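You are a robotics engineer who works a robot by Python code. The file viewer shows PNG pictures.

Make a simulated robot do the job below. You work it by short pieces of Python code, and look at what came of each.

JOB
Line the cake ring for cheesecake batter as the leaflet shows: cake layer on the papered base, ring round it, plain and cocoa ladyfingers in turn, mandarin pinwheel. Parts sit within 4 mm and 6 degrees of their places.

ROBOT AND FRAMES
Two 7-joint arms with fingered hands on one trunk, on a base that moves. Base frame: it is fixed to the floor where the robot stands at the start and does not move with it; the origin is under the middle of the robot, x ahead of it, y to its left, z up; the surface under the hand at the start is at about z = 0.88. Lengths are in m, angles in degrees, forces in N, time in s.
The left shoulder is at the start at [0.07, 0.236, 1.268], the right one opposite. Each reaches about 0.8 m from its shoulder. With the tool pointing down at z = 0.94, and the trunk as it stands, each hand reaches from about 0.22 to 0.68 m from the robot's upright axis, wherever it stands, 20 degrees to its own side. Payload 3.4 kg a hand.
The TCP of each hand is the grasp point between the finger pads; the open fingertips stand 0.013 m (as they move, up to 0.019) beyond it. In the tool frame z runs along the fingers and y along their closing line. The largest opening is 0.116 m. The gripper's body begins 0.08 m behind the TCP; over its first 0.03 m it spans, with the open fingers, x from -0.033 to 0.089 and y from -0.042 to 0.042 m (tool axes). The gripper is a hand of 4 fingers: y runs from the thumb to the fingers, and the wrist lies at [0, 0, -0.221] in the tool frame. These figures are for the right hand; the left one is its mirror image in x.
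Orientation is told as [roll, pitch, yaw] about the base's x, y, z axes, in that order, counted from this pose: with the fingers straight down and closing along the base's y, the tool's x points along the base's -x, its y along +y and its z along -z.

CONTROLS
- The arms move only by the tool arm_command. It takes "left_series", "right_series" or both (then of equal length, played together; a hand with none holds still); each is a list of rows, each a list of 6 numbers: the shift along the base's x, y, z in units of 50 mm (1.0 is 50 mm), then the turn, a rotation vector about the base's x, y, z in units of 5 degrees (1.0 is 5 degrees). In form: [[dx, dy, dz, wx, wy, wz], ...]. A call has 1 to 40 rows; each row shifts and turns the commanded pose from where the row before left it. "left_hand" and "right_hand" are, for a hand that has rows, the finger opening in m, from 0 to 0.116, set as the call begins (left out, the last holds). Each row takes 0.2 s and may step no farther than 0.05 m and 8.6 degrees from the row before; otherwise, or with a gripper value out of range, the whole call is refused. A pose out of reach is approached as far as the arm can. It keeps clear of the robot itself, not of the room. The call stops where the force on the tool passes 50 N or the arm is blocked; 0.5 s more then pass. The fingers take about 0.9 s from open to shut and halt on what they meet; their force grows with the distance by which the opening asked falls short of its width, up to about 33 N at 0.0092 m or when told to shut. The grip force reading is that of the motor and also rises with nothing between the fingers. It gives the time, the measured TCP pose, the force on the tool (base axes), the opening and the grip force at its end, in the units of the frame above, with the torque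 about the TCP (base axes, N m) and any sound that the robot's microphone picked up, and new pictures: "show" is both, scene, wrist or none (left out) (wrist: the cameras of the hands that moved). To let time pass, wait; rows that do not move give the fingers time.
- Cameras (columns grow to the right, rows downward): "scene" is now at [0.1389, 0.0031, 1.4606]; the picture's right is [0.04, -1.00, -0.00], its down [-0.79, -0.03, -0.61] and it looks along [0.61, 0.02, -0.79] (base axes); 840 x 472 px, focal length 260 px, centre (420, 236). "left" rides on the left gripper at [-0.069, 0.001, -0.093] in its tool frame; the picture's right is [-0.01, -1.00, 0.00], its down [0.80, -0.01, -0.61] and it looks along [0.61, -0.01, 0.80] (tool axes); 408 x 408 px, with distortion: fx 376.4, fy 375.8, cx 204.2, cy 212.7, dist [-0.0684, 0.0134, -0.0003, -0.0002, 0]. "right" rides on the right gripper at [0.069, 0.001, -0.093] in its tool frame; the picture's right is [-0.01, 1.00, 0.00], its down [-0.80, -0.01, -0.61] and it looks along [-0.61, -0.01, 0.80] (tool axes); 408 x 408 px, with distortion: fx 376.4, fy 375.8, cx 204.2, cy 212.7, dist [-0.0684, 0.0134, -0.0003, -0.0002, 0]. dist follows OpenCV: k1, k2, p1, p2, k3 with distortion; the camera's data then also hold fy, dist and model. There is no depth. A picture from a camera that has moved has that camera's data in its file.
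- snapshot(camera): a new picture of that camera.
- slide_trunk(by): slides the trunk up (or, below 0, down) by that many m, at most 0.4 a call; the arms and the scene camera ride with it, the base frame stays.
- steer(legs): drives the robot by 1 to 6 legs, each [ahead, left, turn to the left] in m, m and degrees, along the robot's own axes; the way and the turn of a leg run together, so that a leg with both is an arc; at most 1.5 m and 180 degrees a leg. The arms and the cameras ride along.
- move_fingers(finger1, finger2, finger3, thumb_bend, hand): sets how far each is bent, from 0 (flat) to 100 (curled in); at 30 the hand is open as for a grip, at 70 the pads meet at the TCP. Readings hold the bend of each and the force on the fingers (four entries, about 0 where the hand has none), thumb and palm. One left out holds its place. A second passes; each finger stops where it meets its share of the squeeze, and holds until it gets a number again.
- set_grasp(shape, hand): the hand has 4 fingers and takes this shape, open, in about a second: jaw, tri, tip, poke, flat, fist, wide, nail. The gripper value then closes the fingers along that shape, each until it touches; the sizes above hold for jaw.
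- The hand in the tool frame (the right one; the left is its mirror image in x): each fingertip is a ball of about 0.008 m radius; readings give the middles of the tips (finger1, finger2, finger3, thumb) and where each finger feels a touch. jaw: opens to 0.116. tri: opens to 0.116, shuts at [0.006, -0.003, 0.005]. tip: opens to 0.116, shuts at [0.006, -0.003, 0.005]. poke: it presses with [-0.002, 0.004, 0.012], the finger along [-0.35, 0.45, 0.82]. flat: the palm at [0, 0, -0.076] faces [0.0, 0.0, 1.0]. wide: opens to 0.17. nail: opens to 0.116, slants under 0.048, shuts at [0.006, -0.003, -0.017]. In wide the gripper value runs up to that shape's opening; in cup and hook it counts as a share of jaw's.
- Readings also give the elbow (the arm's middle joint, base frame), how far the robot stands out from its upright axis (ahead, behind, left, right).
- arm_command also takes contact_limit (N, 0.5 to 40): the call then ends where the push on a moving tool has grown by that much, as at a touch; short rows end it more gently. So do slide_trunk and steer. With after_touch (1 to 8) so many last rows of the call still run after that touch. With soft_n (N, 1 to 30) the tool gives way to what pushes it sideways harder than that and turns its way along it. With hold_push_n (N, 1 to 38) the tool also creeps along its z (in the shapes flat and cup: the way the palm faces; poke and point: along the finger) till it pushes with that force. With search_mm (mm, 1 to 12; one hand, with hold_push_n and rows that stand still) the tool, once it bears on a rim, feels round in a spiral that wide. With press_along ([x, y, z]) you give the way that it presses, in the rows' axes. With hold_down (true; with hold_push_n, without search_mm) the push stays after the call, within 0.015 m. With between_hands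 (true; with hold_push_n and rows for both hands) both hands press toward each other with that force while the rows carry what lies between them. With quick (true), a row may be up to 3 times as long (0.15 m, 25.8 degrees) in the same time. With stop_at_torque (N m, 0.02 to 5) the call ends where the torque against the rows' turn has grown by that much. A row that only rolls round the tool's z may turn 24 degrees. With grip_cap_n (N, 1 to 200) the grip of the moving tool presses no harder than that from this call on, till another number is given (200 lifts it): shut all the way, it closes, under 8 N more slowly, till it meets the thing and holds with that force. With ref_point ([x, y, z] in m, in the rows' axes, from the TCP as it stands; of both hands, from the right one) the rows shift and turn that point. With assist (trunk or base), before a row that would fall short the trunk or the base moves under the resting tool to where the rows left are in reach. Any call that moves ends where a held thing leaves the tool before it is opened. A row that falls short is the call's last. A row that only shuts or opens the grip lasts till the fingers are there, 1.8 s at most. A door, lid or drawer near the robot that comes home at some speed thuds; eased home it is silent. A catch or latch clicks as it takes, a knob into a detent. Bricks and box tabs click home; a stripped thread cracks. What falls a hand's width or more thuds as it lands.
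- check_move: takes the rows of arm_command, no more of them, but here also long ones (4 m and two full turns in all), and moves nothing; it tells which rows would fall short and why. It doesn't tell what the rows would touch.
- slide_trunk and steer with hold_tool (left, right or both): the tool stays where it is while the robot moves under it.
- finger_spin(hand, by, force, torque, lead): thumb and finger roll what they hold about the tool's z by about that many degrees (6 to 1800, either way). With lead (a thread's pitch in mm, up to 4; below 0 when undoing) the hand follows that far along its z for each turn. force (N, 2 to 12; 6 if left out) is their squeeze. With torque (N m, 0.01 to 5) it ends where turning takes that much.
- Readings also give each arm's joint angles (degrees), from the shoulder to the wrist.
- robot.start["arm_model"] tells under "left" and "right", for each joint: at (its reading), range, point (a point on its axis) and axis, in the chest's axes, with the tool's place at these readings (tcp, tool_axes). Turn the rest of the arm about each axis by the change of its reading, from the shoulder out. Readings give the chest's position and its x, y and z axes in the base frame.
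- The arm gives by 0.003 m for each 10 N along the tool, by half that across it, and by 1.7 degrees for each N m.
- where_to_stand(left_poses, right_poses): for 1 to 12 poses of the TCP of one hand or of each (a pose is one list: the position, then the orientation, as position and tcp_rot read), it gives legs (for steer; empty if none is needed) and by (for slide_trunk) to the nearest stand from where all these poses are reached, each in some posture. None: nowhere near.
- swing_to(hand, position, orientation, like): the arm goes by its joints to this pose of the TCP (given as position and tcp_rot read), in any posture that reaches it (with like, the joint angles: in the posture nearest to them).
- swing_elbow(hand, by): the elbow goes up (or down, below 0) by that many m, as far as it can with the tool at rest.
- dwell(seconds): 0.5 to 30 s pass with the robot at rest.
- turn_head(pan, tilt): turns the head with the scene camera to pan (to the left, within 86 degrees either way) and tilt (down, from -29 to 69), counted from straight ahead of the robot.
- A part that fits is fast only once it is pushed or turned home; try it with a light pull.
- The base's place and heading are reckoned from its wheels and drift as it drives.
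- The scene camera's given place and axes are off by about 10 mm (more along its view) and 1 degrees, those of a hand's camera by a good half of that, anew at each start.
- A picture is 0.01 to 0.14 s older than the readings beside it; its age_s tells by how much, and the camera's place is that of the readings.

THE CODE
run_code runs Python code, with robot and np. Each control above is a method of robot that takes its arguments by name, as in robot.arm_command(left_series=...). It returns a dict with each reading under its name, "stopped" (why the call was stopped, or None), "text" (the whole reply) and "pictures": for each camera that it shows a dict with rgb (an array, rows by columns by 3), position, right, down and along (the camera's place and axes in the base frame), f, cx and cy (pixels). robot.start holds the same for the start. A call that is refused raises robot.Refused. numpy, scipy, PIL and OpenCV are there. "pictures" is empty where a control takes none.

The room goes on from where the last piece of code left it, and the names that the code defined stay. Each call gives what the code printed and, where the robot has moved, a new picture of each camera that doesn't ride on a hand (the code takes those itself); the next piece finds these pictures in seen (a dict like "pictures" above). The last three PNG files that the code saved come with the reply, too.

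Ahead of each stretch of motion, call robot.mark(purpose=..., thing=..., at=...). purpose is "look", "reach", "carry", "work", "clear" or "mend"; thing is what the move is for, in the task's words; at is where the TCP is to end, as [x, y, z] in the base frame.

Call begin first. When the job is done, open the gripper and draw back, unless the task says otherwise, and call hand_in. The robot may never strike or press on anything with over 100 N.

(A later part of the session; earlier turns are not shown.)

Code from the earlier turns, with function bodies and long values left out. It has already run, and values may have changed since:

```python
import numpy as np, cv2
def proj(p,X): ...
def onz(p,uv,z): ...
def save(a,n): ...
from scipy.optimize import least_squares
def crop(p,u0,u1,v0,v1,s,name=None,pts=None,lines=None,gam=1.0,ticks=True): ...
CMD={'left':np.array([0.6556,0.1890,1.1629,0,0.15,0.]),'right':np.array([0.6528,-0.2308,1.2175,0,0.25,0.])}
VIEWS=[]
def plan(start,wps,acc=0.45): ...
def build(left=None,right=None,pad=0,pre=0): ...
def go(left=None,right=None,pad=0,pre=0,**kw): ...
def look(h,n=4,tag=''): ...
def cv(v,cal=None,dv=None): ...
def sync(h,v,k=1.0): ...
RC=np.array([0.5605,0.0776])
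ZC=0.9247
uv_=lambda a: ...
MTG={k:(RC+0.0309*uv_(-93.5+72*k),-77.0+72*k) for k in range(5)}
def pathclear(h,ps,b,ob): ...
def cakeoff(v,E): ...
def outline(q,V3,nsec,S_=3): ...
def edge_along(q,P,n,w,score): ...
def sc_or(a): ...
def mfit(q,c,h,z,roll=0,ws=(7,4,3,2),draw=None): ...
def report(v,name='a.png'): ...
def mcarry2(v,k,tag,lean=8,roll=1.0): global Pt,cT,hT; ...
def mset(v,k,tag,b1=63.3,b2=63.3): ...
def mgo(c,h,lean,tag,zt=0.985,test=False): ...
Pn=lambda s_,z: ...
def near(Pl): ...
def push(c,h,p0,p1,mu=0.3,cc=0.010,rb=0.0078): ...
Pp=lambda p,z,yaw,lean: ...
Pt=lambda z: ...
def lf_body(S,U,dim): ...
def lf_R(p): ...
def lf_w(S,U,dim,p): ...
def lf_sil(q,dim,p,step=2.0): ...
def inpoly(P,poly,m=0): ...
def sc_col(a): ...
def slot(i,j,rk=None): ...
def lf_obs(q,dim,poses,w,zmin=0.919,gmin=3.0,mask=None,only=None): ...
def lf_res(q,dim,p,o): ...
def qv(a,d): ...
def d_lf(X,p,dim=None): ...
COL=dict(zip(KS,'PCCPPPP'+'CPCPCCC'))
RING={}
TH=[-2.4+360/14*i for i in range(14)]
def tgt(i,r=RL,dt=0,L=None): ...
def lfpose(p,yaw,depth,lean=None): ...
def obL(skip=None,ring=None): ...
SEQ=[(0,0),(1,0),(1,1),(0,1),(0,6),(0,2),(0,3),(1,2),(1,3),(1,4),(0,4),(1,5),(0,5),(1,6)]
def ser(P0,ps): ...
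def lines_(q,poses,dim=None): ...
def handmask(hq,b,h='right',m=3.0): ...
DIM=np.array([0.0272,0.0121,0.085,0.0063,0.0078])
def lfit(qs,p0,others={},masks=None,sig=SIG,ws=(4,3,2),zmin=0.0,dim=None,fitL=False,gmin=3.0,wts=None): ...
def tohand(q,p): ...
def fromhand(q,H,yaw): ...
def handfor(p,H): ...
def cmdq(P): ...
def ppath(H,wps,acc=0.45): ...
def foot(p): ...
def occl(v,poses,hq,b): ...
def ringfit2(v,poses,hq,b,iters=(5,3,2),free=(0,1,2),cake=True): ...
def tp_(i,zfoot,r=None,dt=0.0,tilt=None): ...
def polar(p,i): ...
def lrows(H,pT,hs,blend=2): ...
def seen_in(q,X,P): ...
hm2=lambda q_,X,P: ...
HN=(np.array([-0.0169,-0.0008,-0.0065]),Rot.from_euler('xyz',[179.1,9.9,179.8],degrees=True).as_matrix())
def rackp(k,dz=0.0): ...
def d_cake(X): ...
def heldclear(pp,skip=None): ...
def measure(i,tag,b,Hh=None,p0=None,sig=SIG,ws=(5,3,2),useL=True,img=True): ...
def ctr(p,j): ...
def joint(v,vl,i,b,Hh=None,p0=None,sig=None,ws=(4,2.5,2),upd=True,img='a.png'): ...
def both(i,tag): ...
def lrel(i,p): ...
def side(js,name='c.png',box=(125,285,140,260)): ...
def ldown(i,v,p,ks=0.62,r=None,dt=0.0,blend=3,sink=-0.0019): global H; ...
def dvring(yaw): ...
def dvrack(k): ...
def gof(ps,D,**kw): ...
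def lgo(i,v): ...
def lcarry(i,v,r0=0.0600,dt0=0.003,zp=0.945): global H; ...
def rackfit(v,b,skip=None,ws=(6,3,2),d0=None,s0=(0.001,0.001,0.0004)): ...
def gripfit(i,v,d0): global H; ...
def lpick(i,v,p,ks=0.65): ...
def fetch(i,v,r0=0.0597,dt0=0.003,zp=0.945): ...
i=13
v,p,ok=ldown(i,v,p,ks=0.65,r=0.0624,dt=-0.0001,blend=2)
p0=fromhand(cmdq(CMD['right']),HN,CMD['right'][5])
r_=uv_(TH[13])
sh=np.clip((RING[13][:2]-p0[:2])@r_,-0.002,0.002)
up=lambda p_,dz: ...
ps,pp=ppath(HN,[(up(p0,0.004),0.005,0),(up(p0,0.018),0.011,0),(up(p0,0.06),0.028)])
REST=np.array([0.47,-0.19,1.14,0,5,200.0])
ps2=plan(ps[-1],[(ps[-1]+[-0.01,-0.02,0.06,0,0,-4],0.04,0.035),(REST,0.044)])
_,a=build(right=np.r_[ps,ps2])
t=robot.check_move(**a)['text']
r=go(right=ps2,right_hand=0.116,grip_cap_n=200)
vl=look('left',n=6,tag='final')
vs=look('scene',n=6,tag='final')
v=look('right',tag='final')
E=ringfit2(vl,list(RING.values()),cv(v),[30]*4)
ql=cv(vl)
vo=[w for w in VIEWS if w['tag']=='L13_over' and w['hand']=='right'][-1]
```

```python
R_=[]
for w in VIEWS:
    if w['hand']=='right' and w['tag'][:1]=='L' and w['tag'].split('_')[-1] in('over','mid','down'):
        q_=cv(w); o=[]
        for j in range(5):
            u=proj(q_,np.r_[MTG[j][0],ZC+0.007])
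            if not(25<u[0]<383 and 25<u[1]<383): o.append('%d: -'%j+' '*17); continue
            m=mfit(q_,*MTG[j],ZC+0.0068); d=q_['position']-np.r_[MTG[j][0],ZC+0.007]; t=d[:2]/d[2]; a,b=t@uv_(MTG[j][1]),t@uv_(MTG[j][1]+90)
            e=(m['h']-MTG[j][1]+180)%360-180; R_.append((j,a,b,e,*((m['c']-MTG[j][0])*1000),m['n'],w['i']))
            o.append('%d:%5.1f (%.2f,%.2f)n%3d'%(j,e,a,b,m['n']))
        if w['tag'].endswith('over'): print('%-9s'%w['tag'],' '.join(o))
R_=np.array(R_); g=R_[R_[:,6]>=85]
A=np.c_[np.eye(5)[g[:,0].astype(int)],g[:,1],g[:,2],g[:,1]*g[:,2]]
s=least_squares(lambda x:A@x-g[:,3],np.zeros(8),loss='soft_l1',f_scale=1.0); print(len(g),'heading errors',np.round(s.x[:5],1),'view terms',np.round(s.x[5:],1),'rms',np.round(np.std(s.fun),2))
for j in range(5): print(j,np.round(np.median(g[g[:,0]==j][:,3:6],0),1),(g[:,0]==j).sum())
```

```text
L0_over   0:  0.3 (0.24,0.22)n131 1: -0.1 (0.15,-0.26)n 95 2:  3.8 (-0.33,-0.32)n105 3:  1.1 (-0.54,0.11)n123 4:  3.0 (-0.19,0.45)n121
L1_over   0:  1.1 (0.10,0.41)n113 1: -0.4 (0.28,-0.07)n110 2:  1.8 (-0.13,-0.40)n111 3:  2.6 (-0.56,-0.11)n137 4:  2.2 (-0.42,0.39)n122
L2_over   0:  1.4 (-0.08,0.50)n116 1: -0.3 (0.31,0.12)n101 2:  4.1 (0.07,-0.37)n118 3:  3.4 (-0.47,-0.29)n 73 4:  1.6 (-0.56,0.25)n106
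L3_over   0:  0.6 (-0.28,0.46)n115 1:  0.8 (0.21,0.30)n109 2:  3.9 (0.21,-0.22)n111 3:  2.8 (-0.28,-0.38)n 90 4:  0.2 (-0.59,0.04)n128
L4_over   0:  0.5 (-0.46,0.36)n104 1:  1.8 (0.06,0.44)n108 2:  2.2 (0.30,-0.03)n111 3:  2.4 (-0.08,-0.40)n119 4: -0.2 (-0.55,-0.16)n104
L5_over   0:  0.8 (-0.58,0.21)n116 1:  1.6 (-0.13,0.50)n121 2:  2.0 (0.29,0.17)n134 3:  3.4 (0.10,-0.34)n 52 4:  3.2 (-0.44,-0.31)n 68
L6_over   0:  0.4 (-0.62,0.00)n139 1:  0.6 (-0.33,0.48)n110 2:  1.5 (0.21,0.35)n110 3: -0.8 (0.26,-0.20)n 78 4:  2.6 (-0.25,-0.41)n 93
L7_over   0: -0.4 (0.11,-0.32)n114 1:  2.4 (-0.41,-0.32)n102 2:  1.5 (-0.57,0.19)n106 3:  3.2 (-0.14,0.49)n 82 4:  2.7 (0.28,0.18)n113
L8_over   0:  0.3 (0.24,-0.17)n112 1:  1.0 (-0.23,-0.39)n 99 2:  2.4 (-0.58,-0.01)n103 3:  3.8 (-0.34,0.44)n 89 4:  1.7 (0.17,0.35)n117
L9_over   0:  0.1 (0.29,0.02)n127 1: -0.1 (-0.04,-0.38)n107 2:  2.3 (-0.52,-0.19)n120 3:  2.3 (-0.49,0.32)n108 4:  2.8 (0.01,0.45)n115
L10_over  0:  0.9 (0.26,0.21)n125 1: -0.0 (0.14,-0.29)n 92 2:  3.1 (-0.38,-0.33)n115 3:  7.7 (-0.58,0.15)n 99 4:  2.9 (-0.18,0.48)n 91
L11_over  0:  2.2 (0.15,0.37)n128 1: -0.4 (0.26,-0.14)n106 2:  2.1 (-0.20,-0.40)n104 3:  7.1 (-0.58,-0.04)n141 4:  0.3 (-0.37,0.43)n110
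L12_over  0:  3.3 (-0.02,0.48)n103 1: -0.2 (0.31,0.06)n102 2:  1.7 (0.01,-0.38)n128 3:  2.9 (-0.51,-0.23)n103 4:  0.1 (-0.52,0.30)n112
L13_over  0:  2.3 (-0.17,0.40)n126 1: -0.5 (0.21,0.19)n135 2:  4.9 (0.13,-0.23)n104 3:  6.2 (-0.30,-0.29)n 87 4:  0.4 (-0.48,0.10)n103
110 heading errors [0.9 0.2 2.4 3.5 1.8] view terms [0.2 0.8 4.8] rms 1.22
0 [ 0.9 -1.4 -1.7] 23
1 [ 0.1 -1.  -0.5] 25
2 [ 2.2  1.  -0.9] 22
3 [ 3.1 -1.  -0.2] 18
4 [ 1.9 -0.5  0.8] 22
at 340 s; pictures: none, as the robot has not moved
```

```python
tiles=[]
for tag in ['L0_over','L1_over','L9_over','L10_over','L11_over','L12_over','L13_over','L13_mid']:
    w=[w for w in VIEWS if w['hand']=='right' and w['tag']==tag][-1]; q_=cv(w); dr=[]; m=mfit(q_,*MTG[3],ZC+0.0068,draw=dr)
    c,h=MTG[3]; S=9000.; N=390; jj,ii=np.meshgrid(np.arange(N),np.arange(480))
    X=c+((240-ii)/S)[...,None]*uv_(h)+((N/2-jj)/S)[...,None]*uv_(h+90); U=proj(q_,np.concatenate([X,np.full((480,N,1),ZC+0.0068)],2)).astype(np.float32)
    im=cv2.remap(q_['rgb'],U[...,0],U[...,1],cv2.INTER_CUBIC); im=(255*(im/255.)**0.75).astype(np.uint8)
    Y=onz(q_,dr[0],ZC+0.0068)[:,:2]-c; P=np.c_[N/2-Y@uv_(h+90)*S,240-Y@uv_(h)*S]
    cv2.polylines(im,[np.round(P).astype(np.int32)],True,(0,255,0),1,cv2.LINE_AA); cv2.line(im,(N//2,0),(N//2,479),(0,0,255),1)
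    cv2.putText(im,'%s %.1f'%(tag,(m['h']-h+180)%360-180),(5,15),0,0.55,(255,255,255),1); tiles.append(im)
save(np.vstack([np.hstack(tiles[:4]),np.hstack(tiles[4:])]),'a.png')
```

```text
at 340 s; pictures: a.png
```

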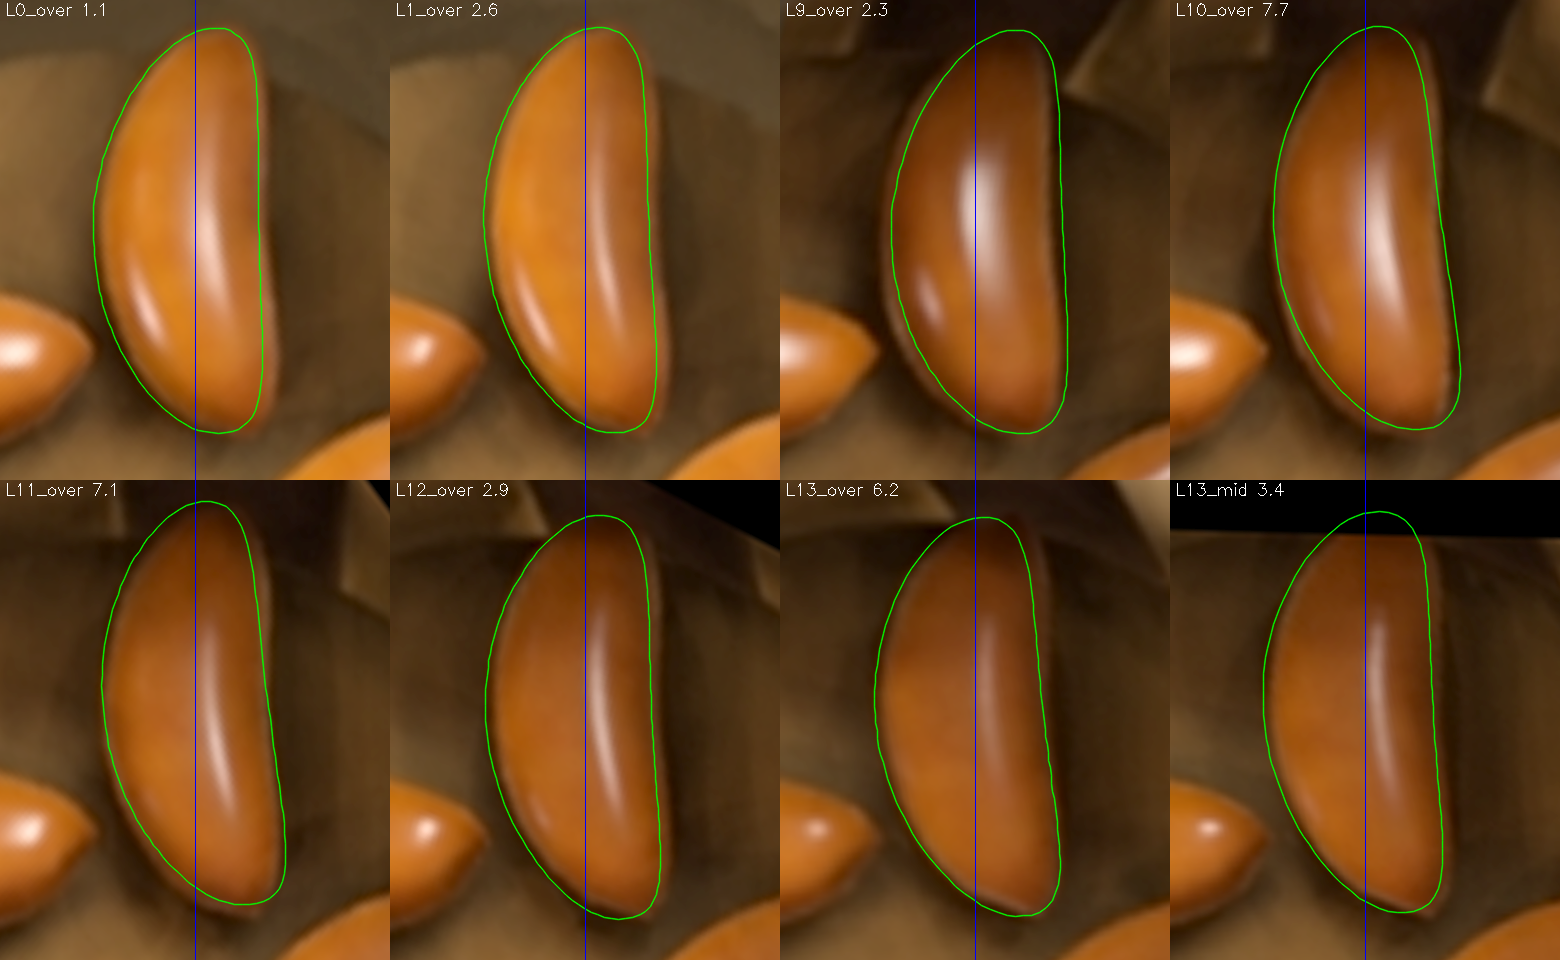

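Request:
hand_in()

```text
Handed in.
```

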